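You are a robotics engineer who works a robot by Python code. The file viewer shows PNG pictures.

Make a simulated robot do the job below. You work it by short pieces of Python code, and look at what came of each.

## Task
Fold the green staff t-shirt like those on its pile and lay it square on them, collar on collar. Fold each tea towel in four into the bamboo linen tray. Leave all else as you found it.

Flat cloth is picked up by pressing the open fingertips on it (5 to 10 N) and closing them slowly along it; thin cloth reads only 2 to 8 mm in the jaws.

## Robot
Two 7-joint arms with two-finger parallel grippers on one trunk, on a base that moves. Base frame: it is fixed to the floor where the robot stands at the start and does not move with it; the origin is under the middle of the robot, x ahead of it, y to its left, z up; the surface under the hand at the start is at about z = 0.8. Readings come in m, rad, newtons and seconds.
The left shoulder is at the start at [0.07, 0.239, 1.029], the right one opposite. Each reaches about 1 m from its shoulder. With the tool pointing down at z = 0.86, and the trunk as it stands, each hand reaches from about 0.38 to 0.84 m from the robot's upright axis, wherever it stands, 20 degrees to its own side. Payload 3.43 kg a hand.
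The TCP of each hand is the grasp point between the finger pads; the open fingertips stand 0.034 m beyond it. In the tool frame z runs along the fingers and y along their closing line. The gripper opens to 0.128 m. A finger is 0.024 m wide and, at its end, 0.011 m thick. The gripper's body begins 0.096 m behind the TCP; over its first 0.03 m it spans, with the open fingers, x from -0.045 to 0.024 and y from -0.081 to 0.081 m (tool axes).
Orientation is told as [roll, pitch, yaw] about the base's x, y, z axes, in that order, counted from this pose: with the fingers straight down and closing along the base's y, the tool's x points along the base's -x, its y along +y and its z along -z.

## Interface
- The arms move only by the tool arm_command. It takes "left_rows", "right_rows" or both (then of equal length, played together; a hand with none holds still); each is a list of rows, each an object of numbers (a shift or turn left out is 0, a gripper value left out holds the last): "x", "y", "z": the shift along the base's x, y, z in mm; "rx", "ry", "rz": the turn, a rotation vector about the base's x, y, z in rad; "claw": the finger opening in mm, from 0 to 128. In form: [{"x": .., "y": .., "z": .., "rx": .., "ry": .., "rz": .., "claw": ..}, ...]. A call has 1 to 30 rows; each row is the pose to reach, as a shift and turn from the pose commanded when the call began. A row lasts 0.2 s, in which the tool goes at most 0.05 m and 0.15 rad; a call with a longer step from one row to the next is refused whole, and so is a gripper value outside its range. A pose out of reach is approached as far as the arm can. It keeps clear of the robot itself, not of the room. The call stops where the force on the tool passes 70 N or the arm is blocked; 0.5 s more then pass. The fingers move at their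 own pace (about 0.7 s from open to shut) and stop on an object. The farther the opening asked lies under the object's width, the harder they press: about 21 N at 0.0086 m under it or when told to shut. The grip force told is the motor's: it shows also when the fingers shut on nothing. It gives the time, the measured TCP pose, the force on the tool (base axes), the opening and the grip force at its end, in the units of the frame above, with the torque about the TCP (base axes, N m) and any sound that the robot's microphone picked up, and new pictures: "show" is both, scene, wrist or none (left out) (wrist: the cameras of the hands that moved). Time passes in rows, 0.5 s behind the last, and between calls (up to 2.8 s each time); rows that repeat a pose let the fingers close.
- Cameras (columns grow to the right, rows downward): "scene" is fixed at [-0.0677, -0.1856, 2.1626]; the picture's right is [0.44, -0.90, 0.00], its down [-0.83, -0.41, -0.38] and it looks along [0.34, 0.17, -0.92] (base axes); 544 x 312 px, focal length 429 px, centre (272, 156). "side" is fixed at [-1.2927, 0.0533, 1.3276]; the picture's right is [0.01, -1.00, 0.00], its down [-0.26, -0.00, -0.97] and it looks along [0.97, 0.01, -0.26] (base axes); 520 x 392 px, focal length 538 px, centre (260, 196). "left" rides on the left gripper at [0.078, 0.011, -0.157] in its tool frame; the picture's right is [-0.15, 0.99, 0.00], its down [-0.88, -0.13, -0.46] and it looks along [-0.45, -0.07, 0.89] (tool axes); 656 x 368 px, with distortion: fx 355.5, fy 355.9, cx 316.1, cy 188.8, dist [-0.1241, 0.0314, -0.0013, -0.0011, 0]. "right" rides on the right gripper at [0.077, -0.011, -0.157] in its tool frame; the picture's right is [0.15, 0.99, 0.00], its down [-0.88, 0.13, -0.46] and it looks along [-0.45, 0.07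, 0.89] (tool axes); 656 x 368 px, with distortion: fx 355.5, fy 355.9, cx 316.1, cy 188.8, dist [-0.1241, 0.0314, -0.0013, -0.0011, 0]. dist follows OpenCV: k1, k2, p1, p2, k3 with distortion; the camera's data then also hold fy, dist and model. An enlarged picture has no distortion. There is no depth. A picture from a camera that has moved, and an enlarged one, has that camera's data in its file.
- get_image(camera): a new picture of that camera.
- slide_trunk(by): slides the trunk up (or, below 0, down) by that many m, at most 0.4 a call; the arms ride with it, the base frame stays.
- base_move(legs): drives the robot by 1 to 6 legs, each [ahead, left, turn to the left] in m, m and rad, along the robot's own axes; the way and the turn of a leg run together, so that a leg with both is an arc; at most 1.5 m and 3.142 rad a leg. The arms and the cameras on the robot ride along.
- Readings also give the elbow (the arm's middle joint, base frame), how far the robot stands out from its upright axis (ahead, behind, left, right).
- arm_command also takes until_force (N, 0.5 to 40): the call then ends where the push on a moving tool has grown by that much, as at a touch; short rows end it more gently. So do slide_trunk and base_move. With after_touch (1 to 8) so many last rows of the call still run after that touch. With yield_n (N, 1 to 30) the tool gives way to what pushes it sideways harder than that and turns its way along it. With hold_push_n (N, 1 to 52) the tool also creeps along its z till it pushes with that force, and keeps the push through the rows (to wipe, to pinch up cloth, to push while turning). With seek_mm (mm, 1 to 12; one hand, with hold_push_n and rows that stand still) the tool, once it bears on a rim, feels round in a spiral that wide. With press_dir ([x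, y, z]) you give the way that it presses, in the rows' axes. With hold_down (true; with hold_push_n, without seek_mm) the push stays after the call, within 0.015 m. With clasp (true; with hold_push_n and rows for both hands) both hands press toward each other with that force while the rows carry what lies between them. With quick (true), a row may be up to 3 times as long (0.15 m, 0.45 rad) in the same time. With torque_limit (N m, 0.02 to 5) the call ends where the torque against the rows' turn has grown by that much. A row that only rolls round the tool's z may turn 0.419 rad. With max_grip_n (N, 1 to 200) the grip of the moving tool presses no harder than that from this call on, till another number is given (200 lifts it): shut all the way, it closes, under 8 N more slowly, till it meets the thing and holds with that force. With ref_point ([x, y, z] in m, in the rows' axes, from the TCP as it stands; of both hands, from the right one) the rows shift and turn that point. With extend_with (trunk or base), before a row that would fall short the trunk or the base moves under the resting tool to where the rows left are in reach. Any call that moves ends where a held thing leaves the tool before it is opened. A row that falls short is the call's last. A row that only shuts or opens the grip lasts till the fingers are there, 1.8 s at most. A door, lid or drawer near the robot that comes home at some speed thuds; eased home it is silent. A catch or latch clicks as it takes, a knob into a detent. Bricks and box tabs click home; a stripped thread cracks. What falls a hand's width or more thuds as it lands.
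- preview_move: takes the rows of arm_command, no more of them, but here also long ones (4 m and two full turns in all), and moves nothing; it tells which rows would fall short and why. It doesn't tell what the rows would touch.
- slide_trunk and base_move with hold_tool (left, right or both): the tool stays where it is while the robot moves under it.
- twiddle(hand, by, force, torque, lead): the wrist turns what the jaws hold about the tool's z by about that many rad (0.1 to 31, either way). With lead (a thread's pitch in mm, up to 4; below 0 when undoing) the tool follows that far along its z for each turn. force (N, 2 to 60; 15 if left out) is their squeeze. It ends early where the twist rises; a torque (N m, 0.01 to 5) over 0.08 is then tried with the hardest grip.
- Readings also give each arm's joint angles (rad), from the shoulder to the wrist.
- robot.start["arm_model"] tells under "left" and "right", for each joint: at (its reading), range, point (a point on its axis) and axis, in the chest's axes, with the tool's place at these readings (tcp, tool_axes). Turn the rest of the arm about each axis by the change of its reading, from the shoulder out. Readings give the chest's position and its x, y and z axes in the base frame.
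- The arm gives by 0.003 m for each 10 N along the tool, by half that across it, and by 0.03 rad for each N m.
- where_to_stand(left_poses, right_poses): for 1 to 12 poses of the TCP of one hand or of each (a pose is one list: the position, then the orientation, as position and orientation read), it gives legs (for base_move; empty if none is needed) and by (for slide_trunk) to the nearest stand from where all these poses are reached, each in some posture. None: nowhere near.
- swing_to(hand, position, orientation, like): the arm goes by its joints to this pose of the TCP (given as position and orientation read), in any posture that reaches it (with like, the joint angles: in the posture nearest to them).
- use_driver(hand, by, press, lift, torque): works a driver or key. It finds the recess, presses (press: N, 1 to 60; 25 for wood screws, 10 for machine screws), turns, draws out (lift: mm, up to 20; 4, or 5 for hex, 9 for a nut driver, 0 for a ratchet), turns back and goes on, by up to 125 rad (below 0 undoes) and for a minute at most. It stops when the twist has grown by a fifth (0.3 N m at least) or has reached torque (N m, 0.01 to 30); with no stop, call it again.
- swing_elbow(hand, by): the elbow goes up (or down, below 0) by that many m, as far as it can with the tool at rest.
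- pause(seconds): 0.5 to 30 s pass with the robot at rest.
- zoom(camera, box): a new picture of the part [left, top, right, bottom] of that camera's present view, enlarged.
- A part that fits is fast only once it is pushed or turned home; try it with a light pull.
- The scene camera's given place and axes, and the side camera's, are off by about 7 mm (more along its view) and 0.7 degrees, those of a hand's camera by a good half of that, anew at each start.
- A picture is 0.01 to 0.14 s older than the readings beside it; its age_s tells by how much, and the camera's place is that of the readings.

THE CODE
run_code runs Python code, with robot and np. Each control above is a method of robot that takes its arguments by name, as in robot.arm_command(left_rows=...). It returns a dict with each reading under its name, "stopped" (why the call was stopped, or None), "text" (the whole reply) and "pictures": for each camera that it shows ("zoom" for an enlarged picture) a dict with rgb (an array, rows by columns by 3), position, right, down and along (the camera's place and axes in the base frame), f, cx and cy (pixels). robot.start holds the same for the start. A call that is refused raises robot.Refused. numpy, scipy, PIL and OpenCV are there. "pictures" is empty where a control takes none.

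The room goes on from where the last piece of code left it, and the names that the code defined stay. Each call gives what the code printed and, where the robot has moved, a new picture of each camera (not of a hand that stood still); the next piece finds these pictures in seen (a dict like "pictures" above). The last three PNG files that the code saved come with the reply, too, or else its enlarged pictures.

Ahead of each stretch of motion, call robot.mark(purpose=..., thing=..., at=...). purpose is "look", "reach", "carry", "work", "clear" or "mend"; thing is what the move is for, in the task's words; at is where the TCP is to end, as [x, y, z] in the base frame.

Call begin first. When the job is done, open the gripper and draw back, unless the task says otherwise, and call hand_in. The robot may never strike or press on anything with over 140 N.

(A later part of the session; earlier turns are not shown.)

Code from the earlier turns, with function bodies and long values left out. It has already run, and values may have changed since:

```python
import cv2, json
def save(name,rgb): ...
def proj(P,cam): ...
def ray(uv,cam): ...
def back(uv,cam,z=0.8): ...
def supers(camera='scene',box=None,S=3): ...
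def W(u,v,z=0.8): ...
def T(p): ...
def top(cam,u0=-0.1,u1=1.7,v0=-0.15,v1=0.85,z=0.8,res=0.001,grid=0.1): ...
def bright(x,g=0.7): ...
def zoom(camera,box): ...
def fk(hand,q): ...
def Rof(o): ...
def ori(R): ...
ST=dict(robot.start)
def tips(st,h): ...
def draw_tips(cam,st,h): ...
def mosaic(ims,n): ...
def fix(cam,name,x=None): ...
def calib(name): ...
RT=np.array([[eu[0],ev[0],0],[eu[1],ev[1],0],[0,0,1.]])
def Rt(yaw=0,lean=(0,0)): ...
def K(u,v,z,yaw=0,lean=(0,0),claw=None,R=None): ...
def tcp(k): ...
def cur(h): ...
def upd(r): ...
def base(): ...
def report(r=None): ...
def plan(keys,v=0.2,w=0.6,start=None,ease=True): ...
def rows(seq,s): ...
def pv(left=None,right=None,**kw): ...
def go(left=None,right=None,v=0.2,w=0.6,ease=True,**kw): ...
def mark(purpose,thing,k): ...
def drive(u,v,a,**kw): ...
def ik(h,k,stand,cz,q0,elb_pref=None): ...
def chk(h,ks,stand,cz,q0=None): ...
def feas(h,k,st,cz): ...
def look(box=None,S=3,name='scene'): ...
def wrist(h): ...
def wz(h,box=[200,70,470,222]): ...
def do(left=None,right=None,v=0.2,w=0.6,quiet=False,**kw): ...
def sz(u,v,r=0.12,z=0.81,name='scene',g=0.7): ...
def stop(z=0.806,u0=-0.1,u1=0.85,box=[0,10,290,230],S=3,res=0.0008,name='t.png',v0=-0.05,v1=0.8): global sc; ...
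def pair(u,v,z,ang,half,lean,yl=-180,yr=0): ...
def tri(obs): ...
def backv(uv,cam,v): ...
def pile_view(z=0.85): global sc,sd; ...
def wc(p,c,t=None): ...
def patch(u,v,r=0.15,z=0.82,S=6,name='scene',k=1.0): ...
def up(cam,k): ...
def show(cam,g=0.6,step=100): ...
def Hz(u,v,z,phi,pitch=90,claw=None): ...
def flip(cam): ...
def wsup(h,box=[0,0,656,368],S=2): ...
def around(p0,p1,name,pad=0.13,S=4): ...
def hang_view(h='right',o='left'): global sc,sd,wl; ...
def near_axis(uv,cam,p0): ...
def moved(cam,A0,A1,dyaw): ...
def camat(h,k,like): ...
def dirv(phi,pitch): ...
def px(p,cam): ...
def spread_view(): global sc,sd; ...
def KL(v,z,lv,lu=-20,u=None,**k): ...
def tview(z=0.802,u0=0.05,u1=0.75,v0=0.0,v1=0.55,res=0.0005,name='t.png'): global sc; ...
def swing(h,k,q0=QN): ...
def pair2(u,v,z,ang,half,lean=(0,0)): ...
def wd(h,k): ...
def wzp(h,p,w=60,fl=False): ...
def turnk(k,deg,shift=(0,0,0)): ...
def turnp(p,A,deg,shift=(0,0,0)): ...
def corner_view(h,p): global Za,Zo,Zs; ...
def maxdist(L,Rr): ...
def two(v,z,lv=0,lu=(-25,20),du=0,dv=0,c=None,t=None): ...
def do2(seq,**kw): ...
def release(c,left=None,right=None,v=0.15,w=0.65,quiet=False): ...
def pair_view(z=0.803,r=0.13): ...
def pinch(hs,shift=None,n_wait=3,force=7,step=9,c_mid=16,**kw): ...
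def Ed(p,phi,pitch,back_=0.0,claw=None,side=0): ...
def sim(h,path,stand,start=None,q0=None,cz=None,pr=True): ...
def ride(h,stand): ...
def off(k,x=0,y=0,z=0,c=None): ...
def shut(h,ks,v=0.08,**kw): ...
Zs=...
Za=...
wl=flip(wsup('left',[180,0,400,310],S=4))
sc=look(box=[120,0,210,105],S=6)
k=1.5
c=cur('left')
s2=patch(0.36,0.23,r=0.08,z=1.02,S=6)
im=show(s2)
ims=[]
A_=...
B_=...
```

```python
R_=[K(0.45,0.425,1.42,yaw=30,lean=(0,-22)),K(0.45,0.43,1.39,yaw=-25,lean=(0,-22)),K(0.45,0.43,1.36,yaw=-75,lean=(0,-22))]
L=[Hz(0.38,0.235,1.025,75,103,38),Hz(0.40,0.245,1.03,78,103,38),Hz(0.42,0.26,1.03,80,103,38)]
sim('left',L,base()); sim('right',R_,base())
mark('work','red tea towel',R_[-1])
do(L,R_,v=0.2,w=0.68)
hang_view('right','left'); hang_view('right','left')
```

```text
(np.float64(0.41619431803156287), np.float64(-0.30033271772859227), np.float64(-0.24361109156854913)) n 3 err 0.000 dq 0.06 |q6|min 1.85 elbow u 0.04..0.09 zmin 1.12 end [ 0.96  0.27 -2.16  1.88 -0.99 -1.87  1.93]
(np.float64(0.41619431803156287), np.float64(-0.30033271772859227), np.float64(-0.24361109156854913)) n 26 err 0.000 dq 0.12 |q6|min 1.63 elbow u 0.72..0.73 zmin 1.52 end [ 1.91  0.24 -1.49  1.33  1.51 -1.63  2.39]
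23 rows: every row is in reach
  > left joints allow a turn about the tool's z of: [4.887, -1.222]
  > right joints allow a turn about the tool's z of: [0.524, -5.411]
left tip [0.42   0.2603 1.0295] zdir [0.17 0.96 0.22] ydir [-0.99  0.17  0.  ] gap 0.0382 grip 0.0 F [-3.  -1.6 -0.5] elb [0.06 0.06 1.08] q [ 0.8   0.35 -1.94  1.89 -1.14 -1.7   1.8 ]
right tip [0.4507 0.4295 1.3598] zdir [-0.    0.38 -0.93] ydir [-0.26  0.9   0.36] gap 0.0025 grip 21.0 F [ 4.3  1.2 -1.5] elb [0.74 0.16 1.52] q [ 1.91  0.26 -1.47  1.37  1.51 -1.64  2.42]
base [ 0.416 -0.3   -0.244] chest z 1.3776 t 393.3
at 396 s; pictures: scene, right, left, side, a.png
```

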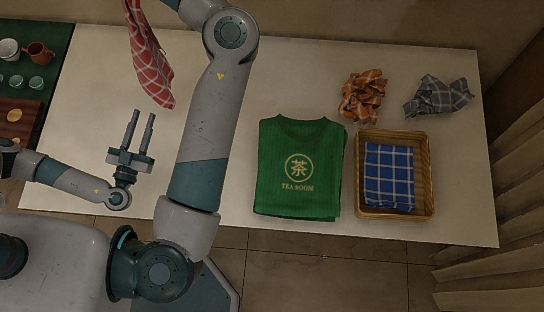

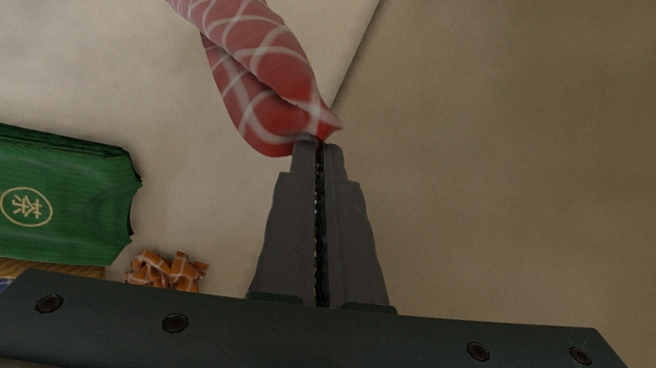

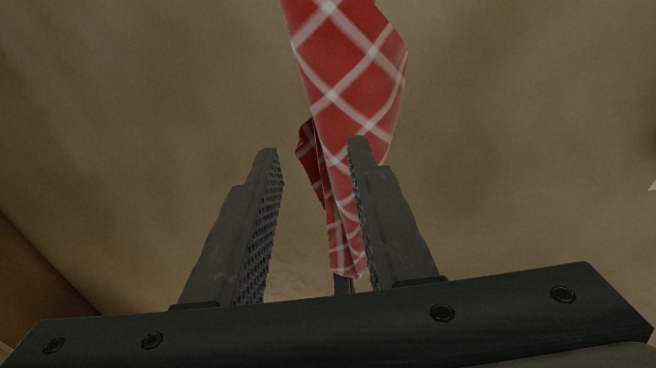

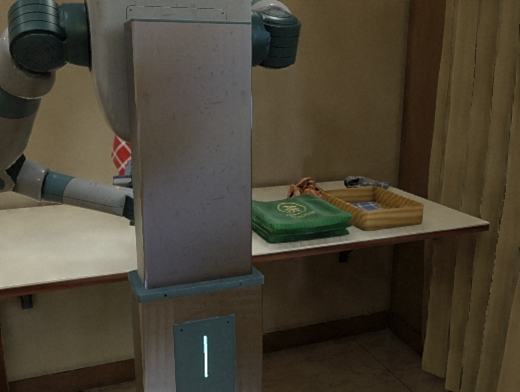

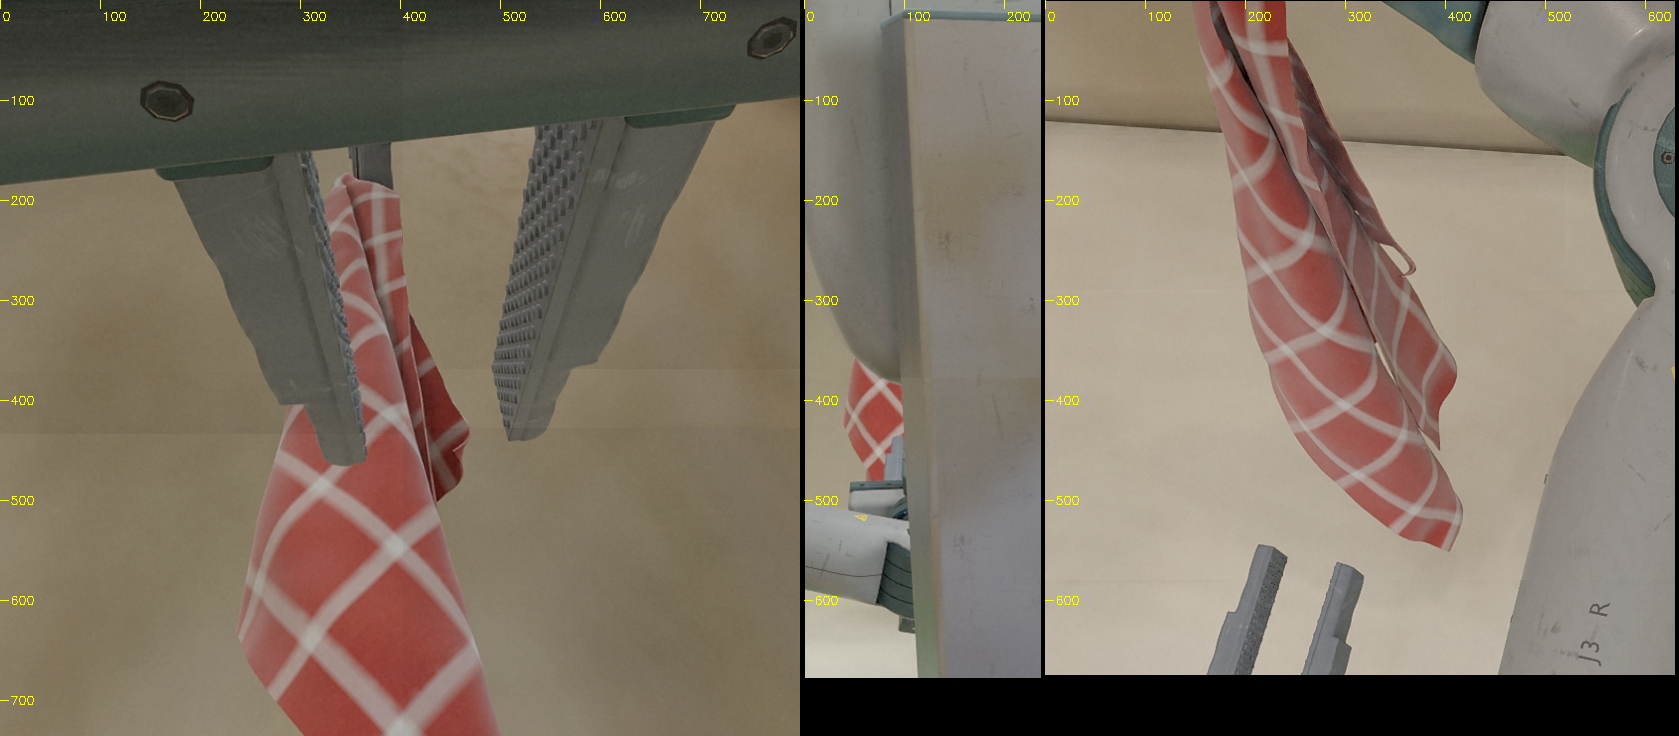

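```python
wl=flip(wsup('left',[260,80,380,300],S=5)); wr=wsup('right',[150,0,370,170],S=4)
save('a.png',show(wl,0.5)); save('b.png',show(wr,0.55))
sc=look(box=[115,0,195,115],S=6); save('c.png',show(up(sc,2),0.6))
```

```text
at 396 s; pictures: a.png, b.png, c.png
```

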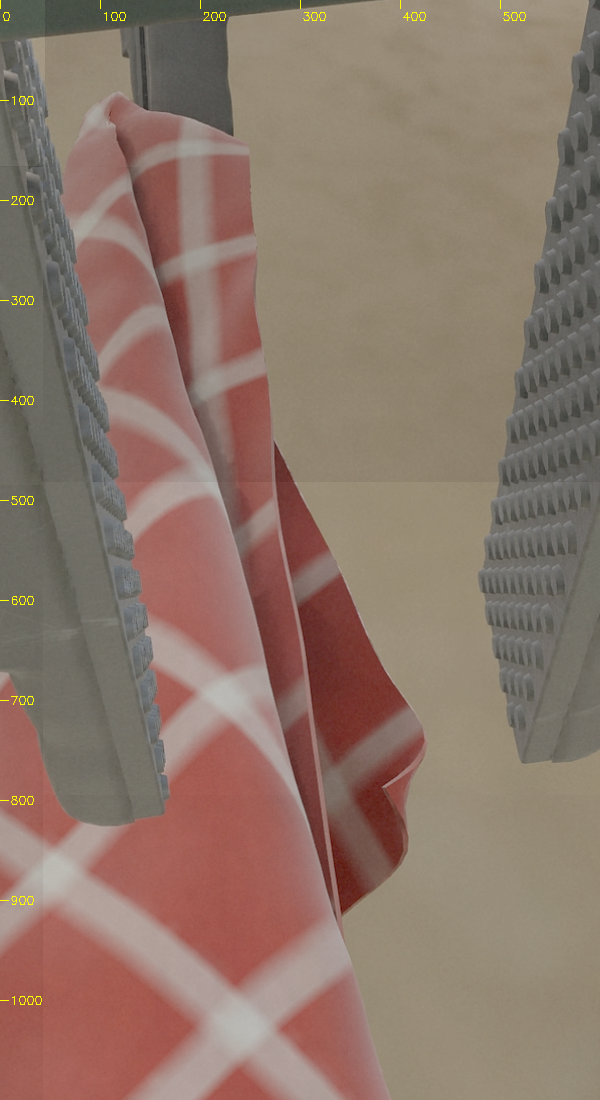

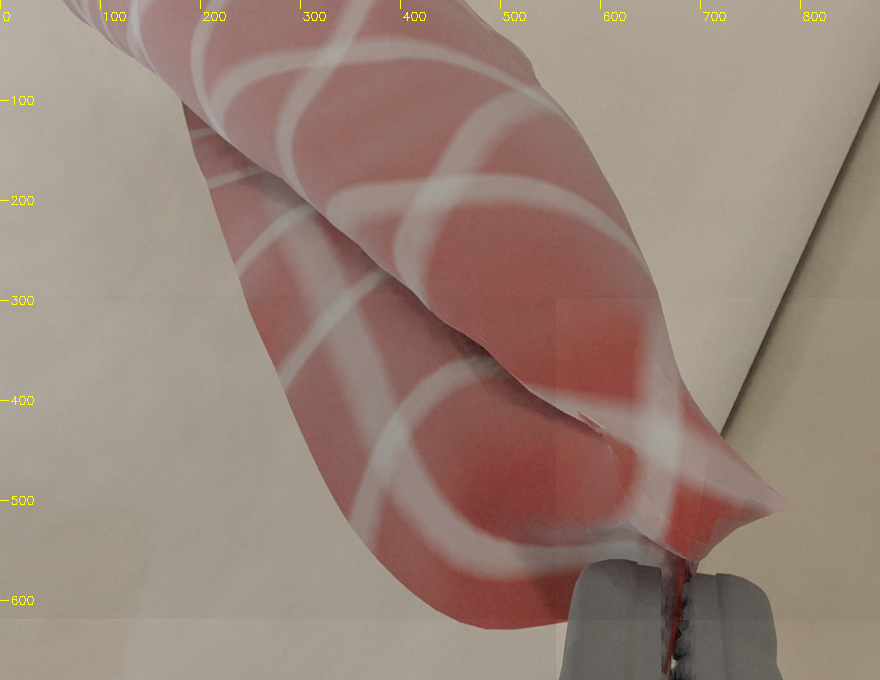

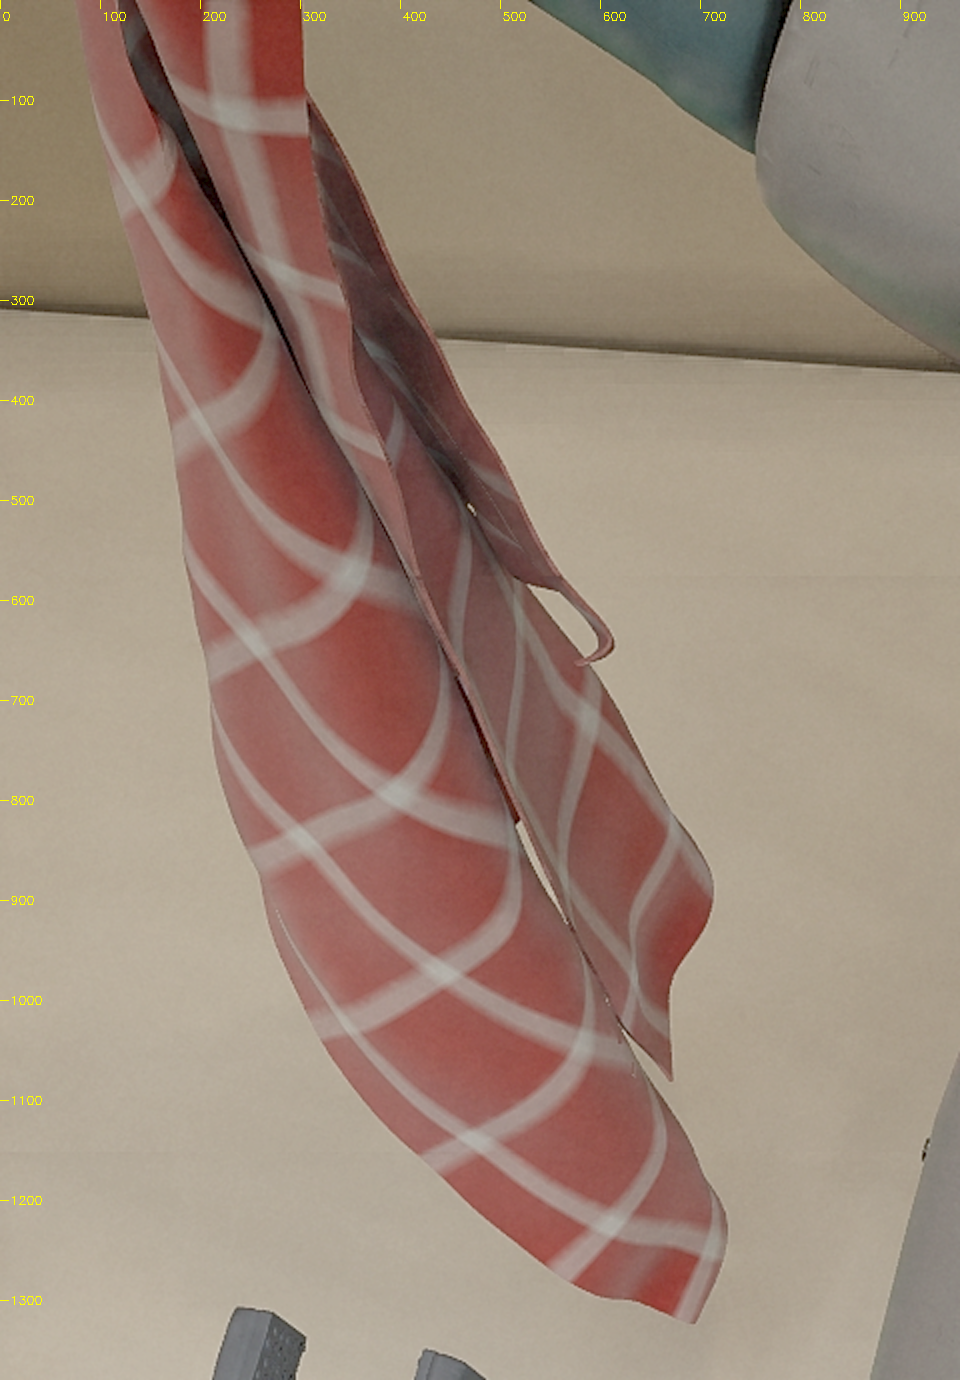

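```python
for n,a,b in [('corner',(384,788),(575,663)),('out',(426,745),(613,645)),('st6',(418,716),(595,615)),('st5',(335,563),(518,500)),('low',(405,860),(590,655)),('bot',(342,915),(530,585))]:
    p,e=tri([(np.array(a),wl),(np.array(b)/2,sc)]); print(n,T(p).round(3),e)
pc=tri([(np.array((384,788)),wl),(np.array((575,663))/2,sc)])[0]
corner_view('left',pc)
```

```text
corner [0.468 0.407 1.113] [array([1.7, 0.3]), array([-0.7, -0.3])]
out [0.479 0.406 1.123] [array([3.9, 0.8]), array([-1.7, -0.7])]
st6 [0.478 0.408 1.133] [array([-2. , -0.6]), array([1.1, 0.2])]
st5 [0.468 0.408 1.177] [array([7.1, 1.8]), array([-3.6, -1. ])]
low [0.47  0.417 1.102] [array([-9.8, -2.6]), array([4.4, 1.3])]
bot [0.455 0.435 1.102] [array([-26.4,  -7.3]), array([12.2,  3.5])]
(np.int64(324), np.int64(181)) (np.int64(274), np.int64(161)) (np.int64(340), np.int64(196))
at 396 s; pictures: a.png
```

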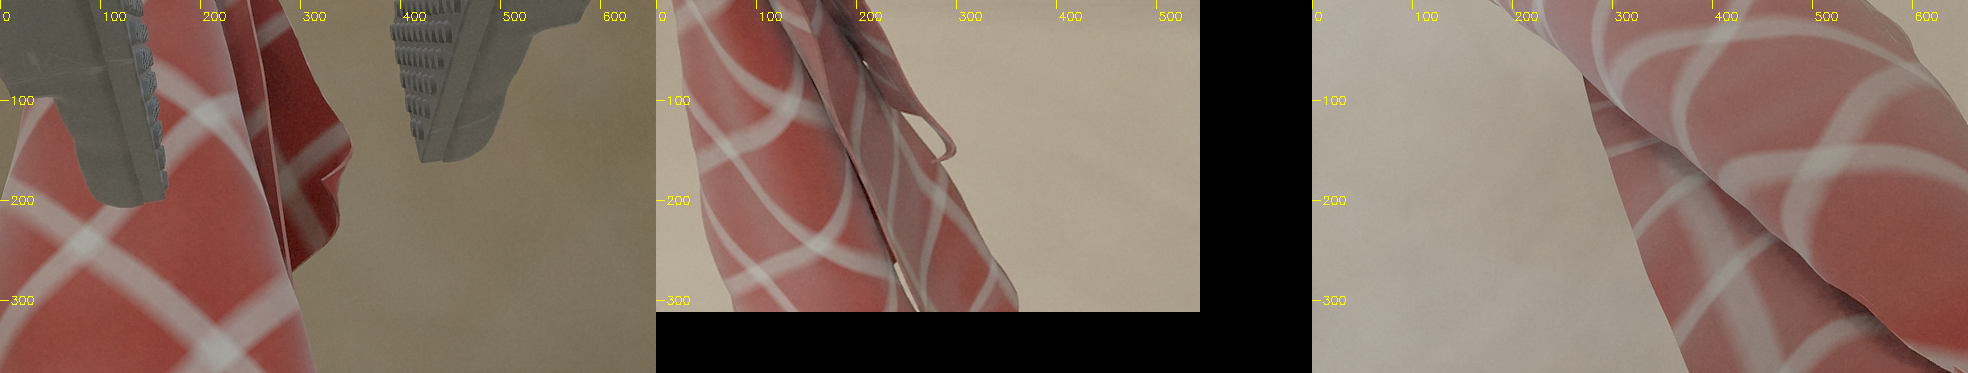

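```python
A=cur('right')['p']; kR=K(0.45,0.43,1.36,yaw=-97,lean=(0,-22))
st6=turnp(W(0.478,0.408,1.133),A,-22); print(T(st6))
q=T(st6)-0.05*dirv(100,105)+np.array([-0.006,0,0])
kL=Hz(*q,100,105,36)
sim('left',[kL],base())
mark('reach','red tea towel',Hz(*(T(st6)+0.02*dirv(100,105)),100,105))
do([kL],[kR],v=0.15,w=0.5)
corner_view('left',st6)
```

```text
[0.46793938 0.39932727 1.133     ]
(np.float64(0.41619431803156287), np.float64(-0.30033271772859227), np.float64(-0.24361109156854913)) n 5 err 0.000 dq 0.08 |q6|min 1.71 elbow u 0.08..0.18 zmin 1.08 end [ 0.88  0.07 -1.69  1.64 -0.95 -1.84  1.6 ]
6 rows: every row is in reach
  > left joints allow a turn about the tool's z of: [4.712, -1.571]
  > right joints allow a turn about the tool's z of: [0.175, -5.76]
left tip [0.4707 0.3516 1.12  ] zdir [-0.17  0.95  0.26] ydir [-0.98 -0.17 -0.  ] gap 0.0352 grip 0.0 F [-2.7 -1.  -0.7] elb [0.18 0.06 1.06] q [ 0.75  0.08 -1.53  1.66 -1.1  -1.71  1.5 ]
right tip [0.4501 0.4299 1.3602] zdir [-0.    0.38 -0.93] ydir [0.12 0.92 0.37] gap 0.0025 grip 20.1 F [ 5.3  2.1 -1.9] elb [0.74 0.16 1.52] q [ 1.92  0.26 -1.48  1.37  1.52 -1.64  2.8 ]
base [ 0.416 -0.3   -0.244] chest z 1.3778 t 397.9
(np.int64(327), np.int64(183)) (np.int64(278), np.int64(159)) (np.int64(339), np.int64(194))
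at 401 s; pictures: scene, right, left, side, a.png
```

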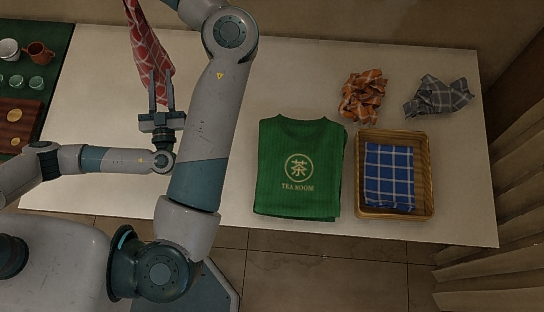

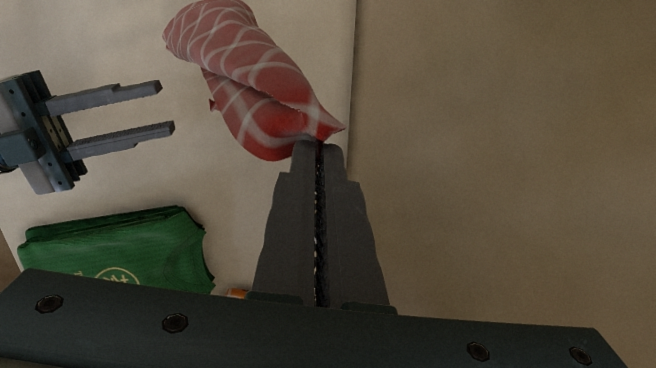

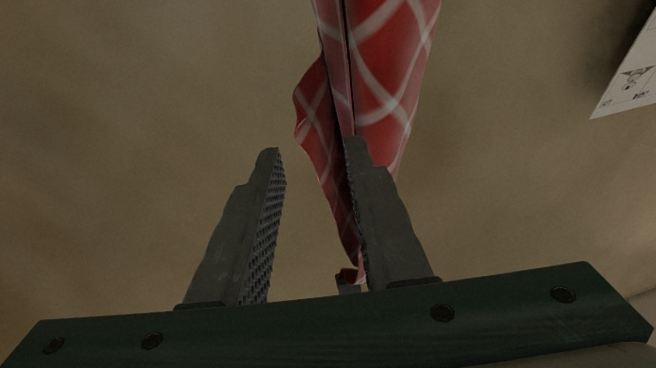

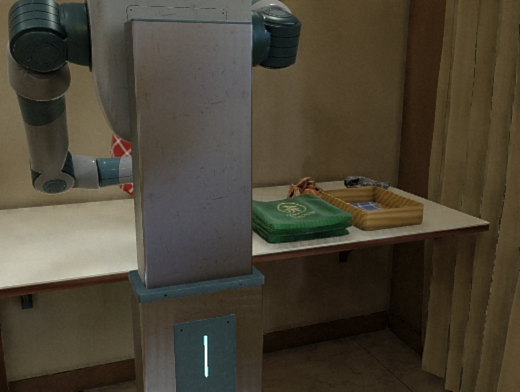

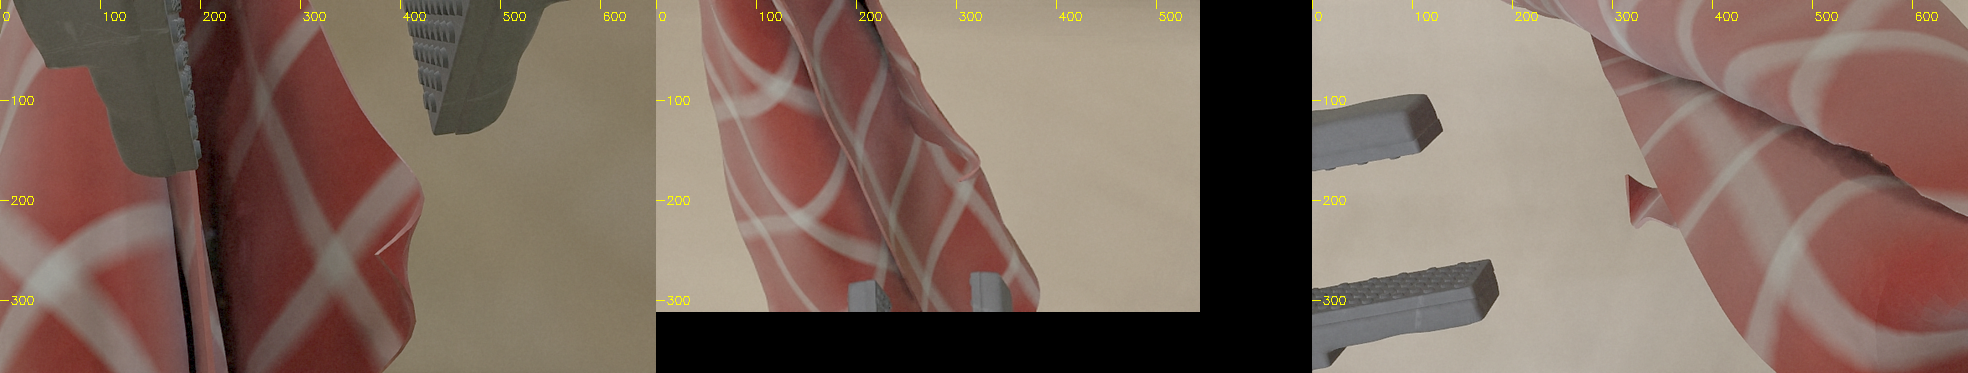

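```python
c=cur('left')
def rel(p,c): return ((p-c['p'])@c['R']*1000).round(1)
pts={}
for n,obs in [('corner',[((376,254),Za),((301,182),Zs),((316,176),Zo)]),('st6',[((410,170),Za),((305,146),Zs),((333,222),Zo)]),('out',[((424,200),Za),((322,162),Zs),((320,224),Zo)]),('st5',[((300,35),Za),((262,78),Zs)])]:
    p,e=tri([(np.array(a),cam) for a,cam in obs]); pts[n]=p; print(n,T(p).round(3),rel(p,c),e)
print(RT.T@c['R'])
```

```text
corner [0.471 0.398 1.115] [17.  -8.8 42.9] [array([-16.6,   3.2]), array([-3.8,  7.2]), array([12.4, 16. ])]
st6 [0.48  0.401 1.134] [ -1.2 -17.4  48.8] [array([-24.8,  -1.1]), array([ 2.3, 10.4]), array([16. , 13.6])]
out [0.483 0.399 1.125] [  6.6 -19.9  44.3] [array([-17.3,  -2.2]), array([-3. , 12.3]), array([19.2, 14.3])]
st5 [0.469 0.405 1.176] [-39.9  -8.1  65.8] [array([9.1, 0.8]), array([-5.4, -0. ])]
[[-0.04336383 -0.98494359 -0.16734902]
 [ 0.25515749 -0.17286995  0.95132047]
 [-0.96592662 -0.00144746  0.25881204]]
at 401 s; pictures: none, as the robot has not moved
```

```python
r=shut('left',[off(c,1,-10,28),off(c,1,-11,73)],v=0.07); report(r)
p=cur('left')['p']; corner_view('left',p)
```

```text
> left joints allow a turn about the tool's z of: [5.061, -1.571]
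left tip [0.4695 0.4232 1.1381] zdir [-0.17  0.95  0.27] ydir [-0.98 -0.17 -0.  ] gap 0.002 grip 21.3 F [-2.9 -1.4 -0.1] elb [0.19 0.09 1.09] q [ 0.82  0.06 -1.46  1.52 -1.02 -1.59  1.56]
right tip [0.4508 0.4305 1.3601] zdir [-0.    0.38 -0.93] ydir [0.12 0.92 0.37] gap 0.0025 grip 21.3 F [ 5.3  1.7 -1.6] elb [0.74 0.16 1.52] q [ 1.92  0.26 -1.48  1.37  1.52 -1.64  2.8 ]
base [ 0.416 -0.3   -0.244] chest z 1.3776 t 404.6
(np.int64(325), np.int64(183)) (np.int64(275), np.int64(156)) (np.int64(338), np.int64(196))
at 405 s; pictures: scene, left, side, a.png
```

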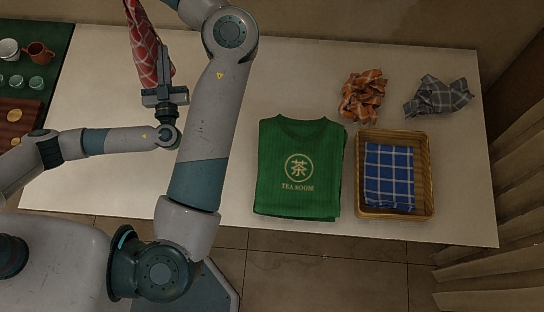

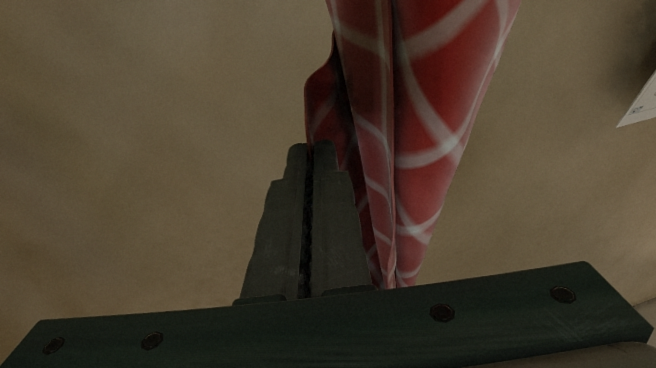

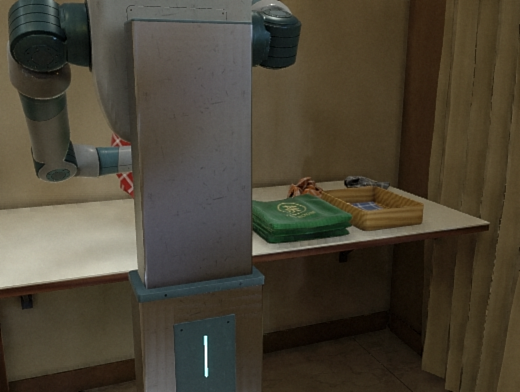

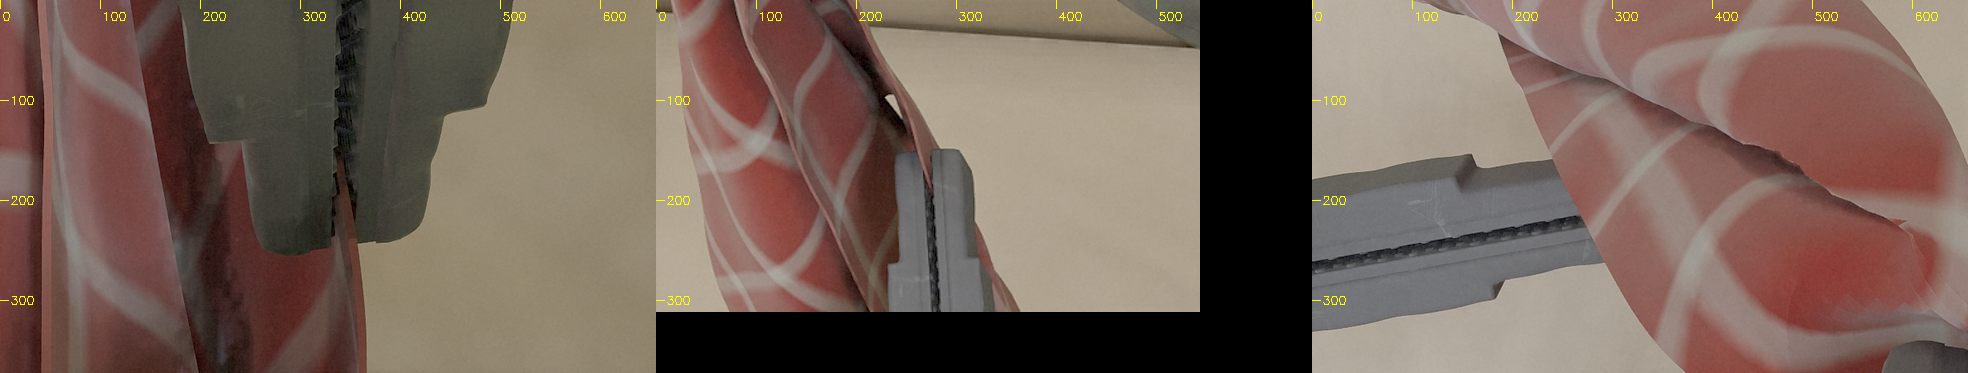

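```python
L=[Hz(0.455,0.33,1.15,85,95),Hz(0.39,0.27,1.17,62,75),Hz(0.335,0.26,1.22,35,48),K(0.31,0.26,1.29,yaw=-90,lean=(-20,0))]
R_=[K(0.48,0.425,1.345,yaw=-95,lean=(3,-18)),K(0.51,0.385,1.32,yaw=-92,lean=(6,-12)),K(0.53,0.32,1.30,yaw=-88,lean=(8,-6)),K(0.535,0.26,1.29,yaw=-85,lean=(10,0))]
print(maxdist(L,R_)); sim('left',L,base()); sim('right',R_,base())
mark('work','red tea towel',L[-1])
do(L,R_,v=0.15,w=0.6)
spread_view(); spread_view()
```

```text
0.22500000000000014
(np.float64(0.41619431803156287), np.float64(-0.30033271772859227), np.float64(-0.24361109156854913)) n 21 err 0.016 dq 0.28 |q6|min 0.83 elbow u -0.15..0.17 zmin 1.08 end [ 1.84  0.71 -1.5   1.84  1.98 -1.43 -0.4 ]
(np.float64(0.41619431803156287), np.float64(-0.30033271772859227), np.float64(-0.24361109156854913)) n 7 err 0.000 dq 0.11 |q6|min 1.63 elbow u 0.75..0.88 zmin 1.46 end [ 1.78  0.6  -1.38  1.8   1.87 -1.67  2.74]
21 rows: left hand would fall short: row 9, 10 (row 9: joint 4 at its end (1 is at the shoulder); short by 0.006 m and 0.035 rad; another posture of the arm reaches the last pose; with extend_with the robot looks for a place from which the rows are in reach)
Traceback (most recent call last):
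  File "code122", line 5, in <module>
    do(L,R_,v=0.15,w=0.6)
    ~~^^^^^^^^^^^^^^^^^^^
  File "code18", line 4, in do
    if 'fall short' in t: raise RuntimeError('not in reach')
                          ^^^^^^^^^^^^^^^^^^^^^^^^^^^^^^^^^^
RuntimeError: not in reach
at 405 s; pictures: scene, side
```

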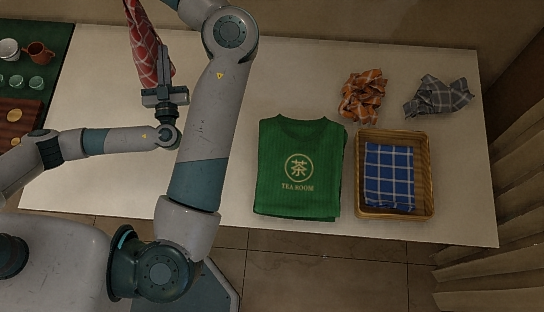

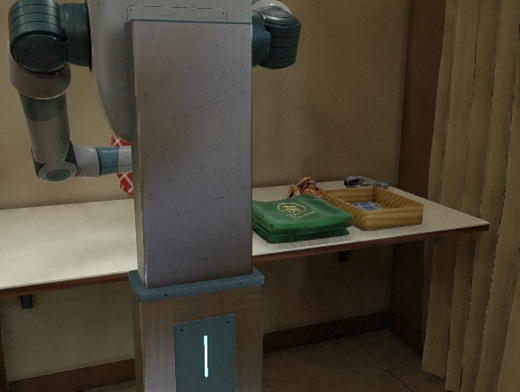

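```python
L=[Hz(0.455,0.355,1.15,85,95),Hz(0.39,0.325,1.17,60,74),Hz(0.335,0.315,1.22,32,46),K(0.31,0.31,1.29,yaw=-90,lean=(-20,0))]
R_=[K(0.48,0.44,1.345,yaw=-95,lean=(3,-18)),K(0.515,0.42,1.32,yaw=-92,lean=(6,-12)),K(0.53,0.37,1.30,yaw=-88,lean=(8,-6)),K(0.535,0.31,1.29,yaw=-85,lean=(10,0))]
print(maxdist(L,R_)); sim('left',L,base())
mark('work','red tea towel',L[-1])
do(L,R_,v=0.15,w=0.6)
spread_view(); spread_view()
```

```text
0.225
(np.float64(0.41619431803156287), np.float64(-0.30033271772859227), np.float64(-0.24361109156854913)) n 21 err 0.000 dq 0.30 |q6|min 0.73 elbow u -0.14..0.17 zmin 1.09 end [ 1.85  0.65 -1.55  1.66  1.99 -1.44 -0.53]
21 rows: every row is in reach
  > left joints allow a turn about the tool's z of: [2.443, -4.014]
  > right joints allow a turn about the tool's z of: [0.349, -5.585]
left tip [0.3091 0.3102 1.2906] zdir [ 0.34  0.   -0.94] ydir [-0.  1.  0.] gap 0.002 grip 20.6 F [-0.5  0.  -1.2] elb [-0.05  0.11  1.5 ] q [ 1.92  0.65 -1.63  1.69  2.03 -1.39 -0.53]
right tip [0.534  0.3097 1.2901] zdir [-0.17  0.   -0.98] ydir [-0.09  1.    0.02] gap 0.0025 grip 20.5 F [ 4.1  1.9 -0.7] elb [0.86 0.14 1.46] q [ 1.77  0.56 -1.38  1.66  1.84 -1.69  2.63]
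base [ 0.416 -0.3   -0.244] chest z 1.3776 t 410.0
at 412 s; pictures: scene, right, left, side, a.png, b.png
```

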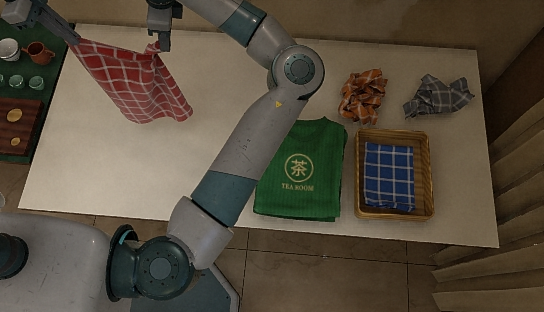

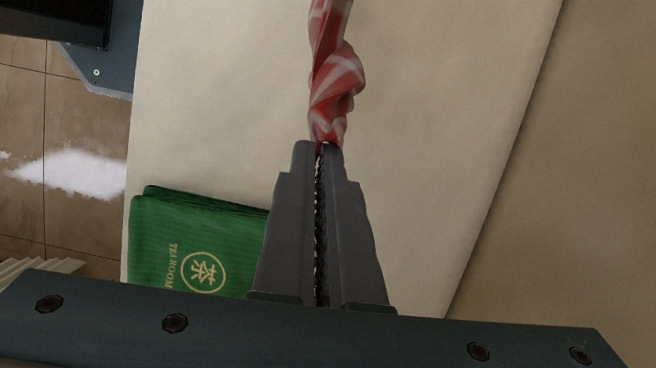

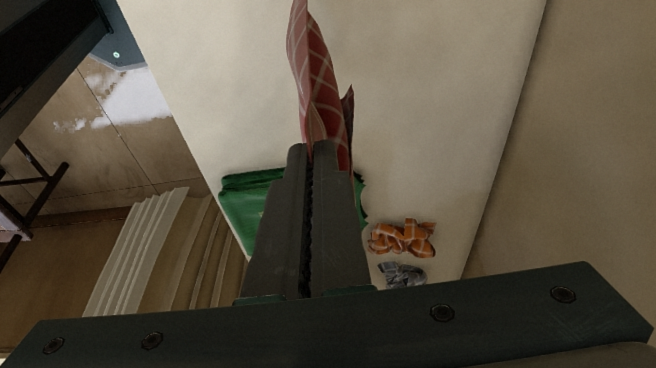

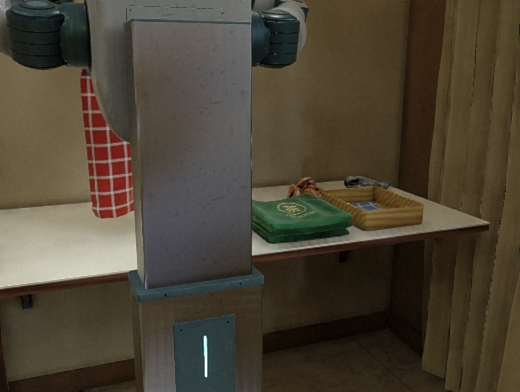

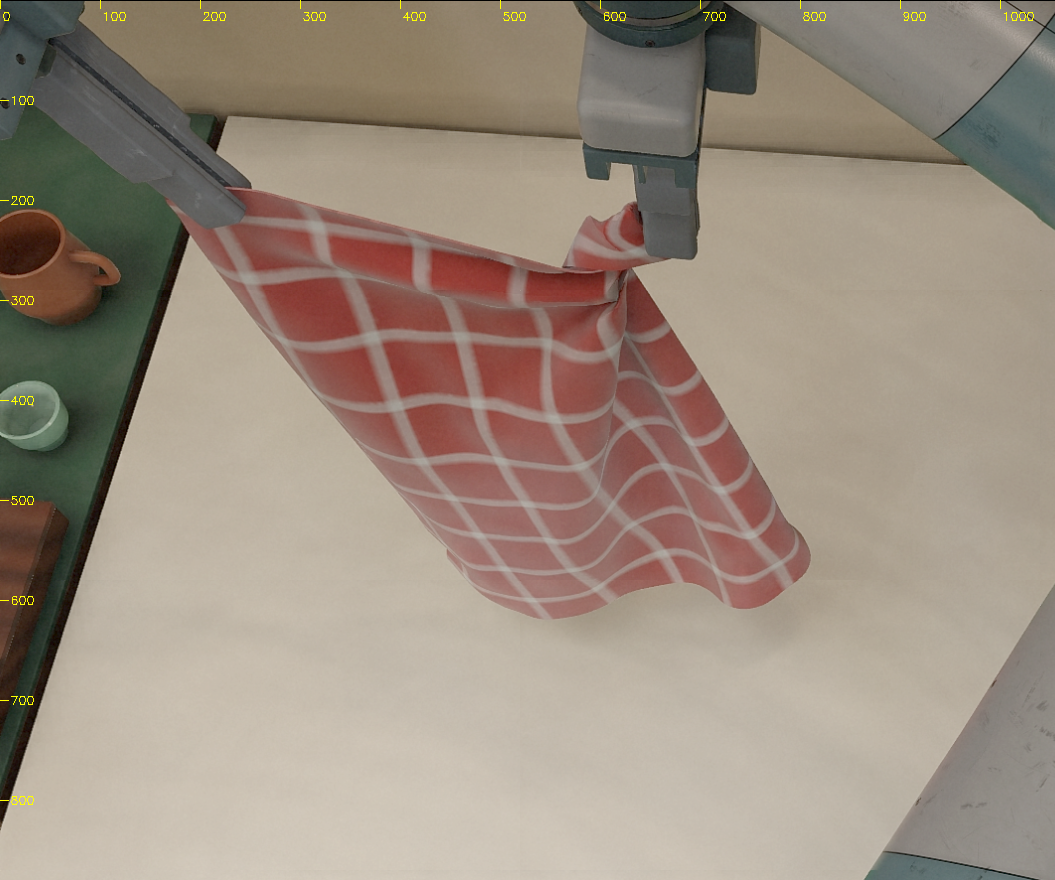

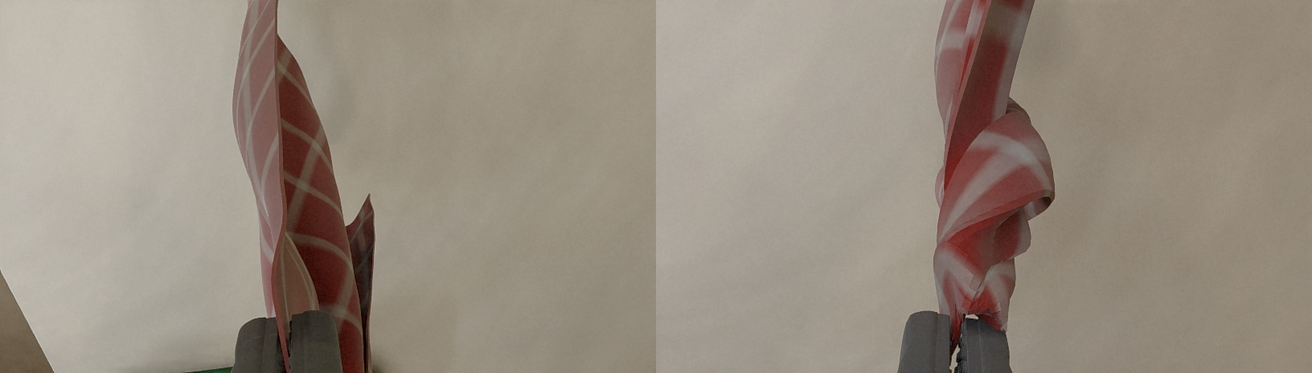

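```python
p=cur('right')['p']+RT@np.array([-0.02,0,-0.02])
for i in range(2): Zs=sz(*T(p)[:2],r=0.075,z=p[2]); Zr=zoom('right',[270,20,390,160])
save('a.png',show(up(Zs,2),0.6)); save('b.png',show(up(wsup('right',[280,0,380,160],S=6),1.2),0.6))
```

```text
at 412 s; pictures: a.png, b.png
```

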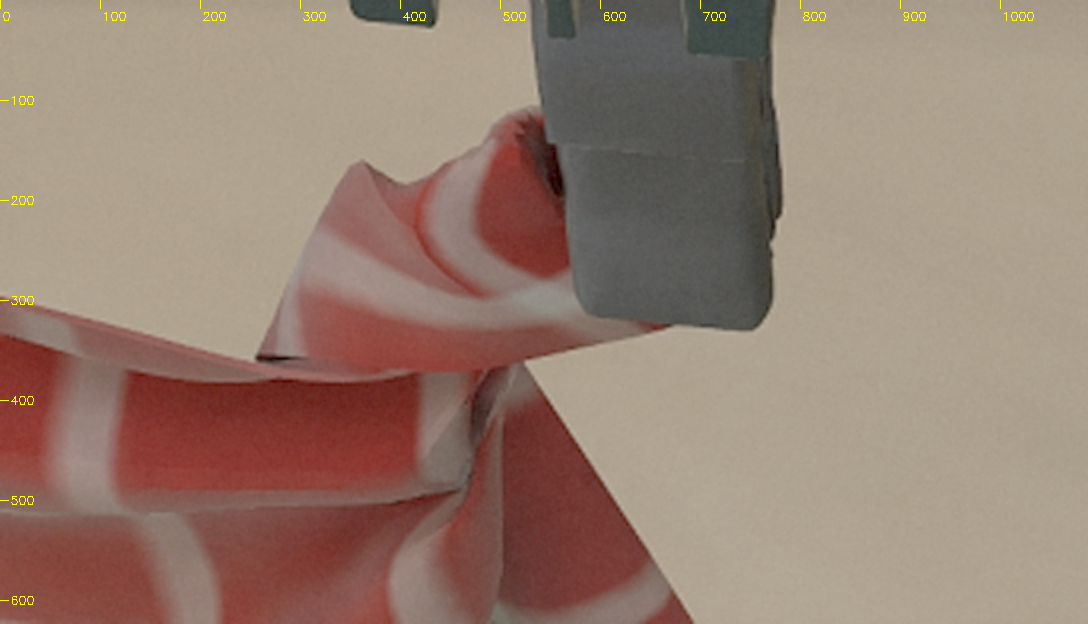

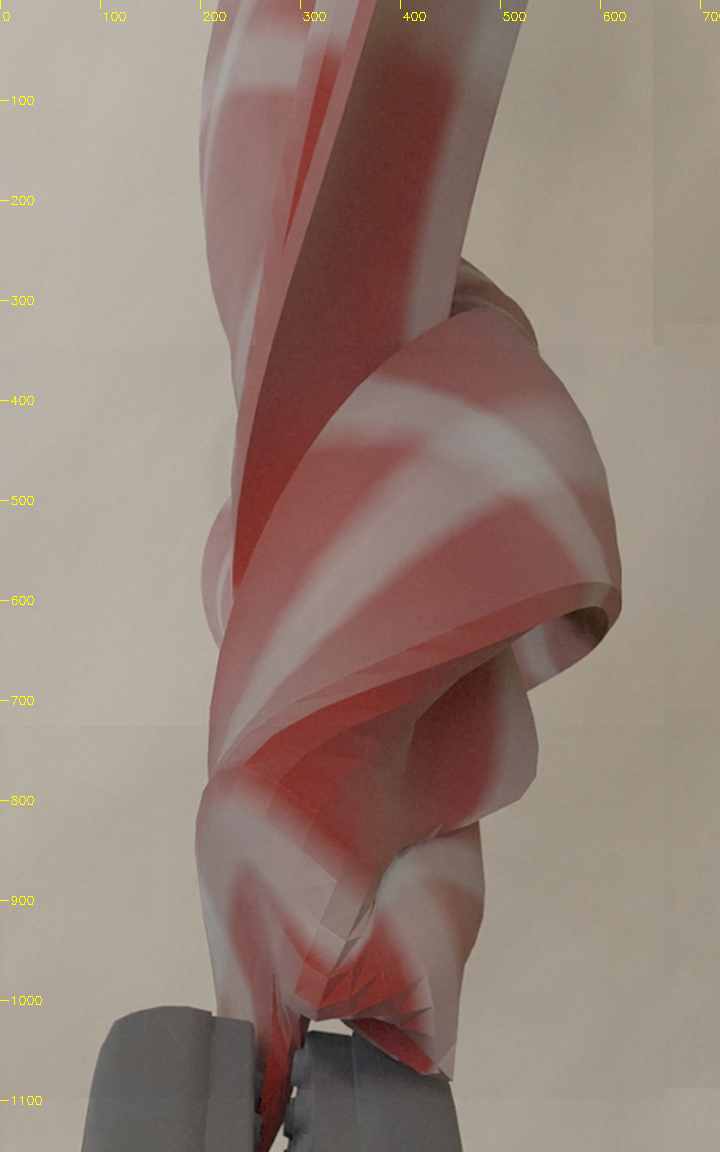

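```python
kL=K(0.40,0.41,1.40,yaw=-90,lean=(-5,-20))
L=[K(0.36,0.36,1.36,yaw=-90,lean=(-12,-10)),kL]; R_=[K(0.565,0.33,1.30,yaw=-70,lean=(15,-8)),K(0.545,0.34,1.245,yaw=-50,lean=(20,-20))]
print(maxdist(L,R_))
R2=[K(0.56,0.30,1.19,yaw=-20,lean=(20,-40),claw=38),Hz(0.55,0.27,1.08,110,70,38),Hz(0.50,0.25,1.03,108,100,38)]
q=sim('right',R_,base()); sim('right',R2,base(),start=R_[-1]|{'c':30},q0=q)
mark('mend','red tea towel',R_[-1])
do(L,R_,v=0.15,quiet=True)
mark('mend','red tea towel',R2[-1])
release(30,None,R2,v=0.2,w=0.68)
hang_view('left','right'); hang_view('left','right')
```

```text
0.22349496638626992
(np.float64(0.41619431803156287), np.float64(-0.30033271772859227), np.float64(-0.24361109156854913)) n 8 err 0.000 dq 0.12 |q6|min 1.36 elbow u 0.86..0.93 zmin 1.40 end [ 1.6   0.74 -1.33  1.93  1.5  -1.36  2.07]
(np.float64(0.41619431803156287), np.float64(-0.30033271772859227), np.float64(-0.24361109156854913)) n 19 err 0.008 dq 0.24 |q6|min 1.24 elbow u 0.90..0.97 zmin 1.11 end [ 0.76  0.66 -1.87  2.04 -1.23 -1.4   1.92]
8 rows: every row is in reach
17 rows: every row is in reach
  > right joints allow a turn about the tool's z of: [1.047, -5.061]
left tip [0.3996 0.4101 1.3997] zdir [ 0.08  0.34 -0.94] ydir [-0.02  0.94  0.34] gap 0.002 grip 21.1 F [-0.9  0.6 -0.9] elb [0.1  0.13 1.59] q [ 2.11  0.27 -1.68  1.35  1.8  -1.48 -0.48]
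right tip [0.4997 0.2494 1.0298] zdir [-0.3   0.94  0.18] ydir [-0.95 -0.31 -0.  ] gap 0.0365 grip 0.1 F [ 2.2 -1.1 -3.3] elb [ 0.9  -0.    1.11] q [ 0.73  0.66 -1.85  2.04 -1.25 -1.4   1.9 ]
base [ 0.416 -0.3   -0.244] chest z 1.3777 t 420.3
at 426 s; pictures: scene, right, left, side, a.png
```

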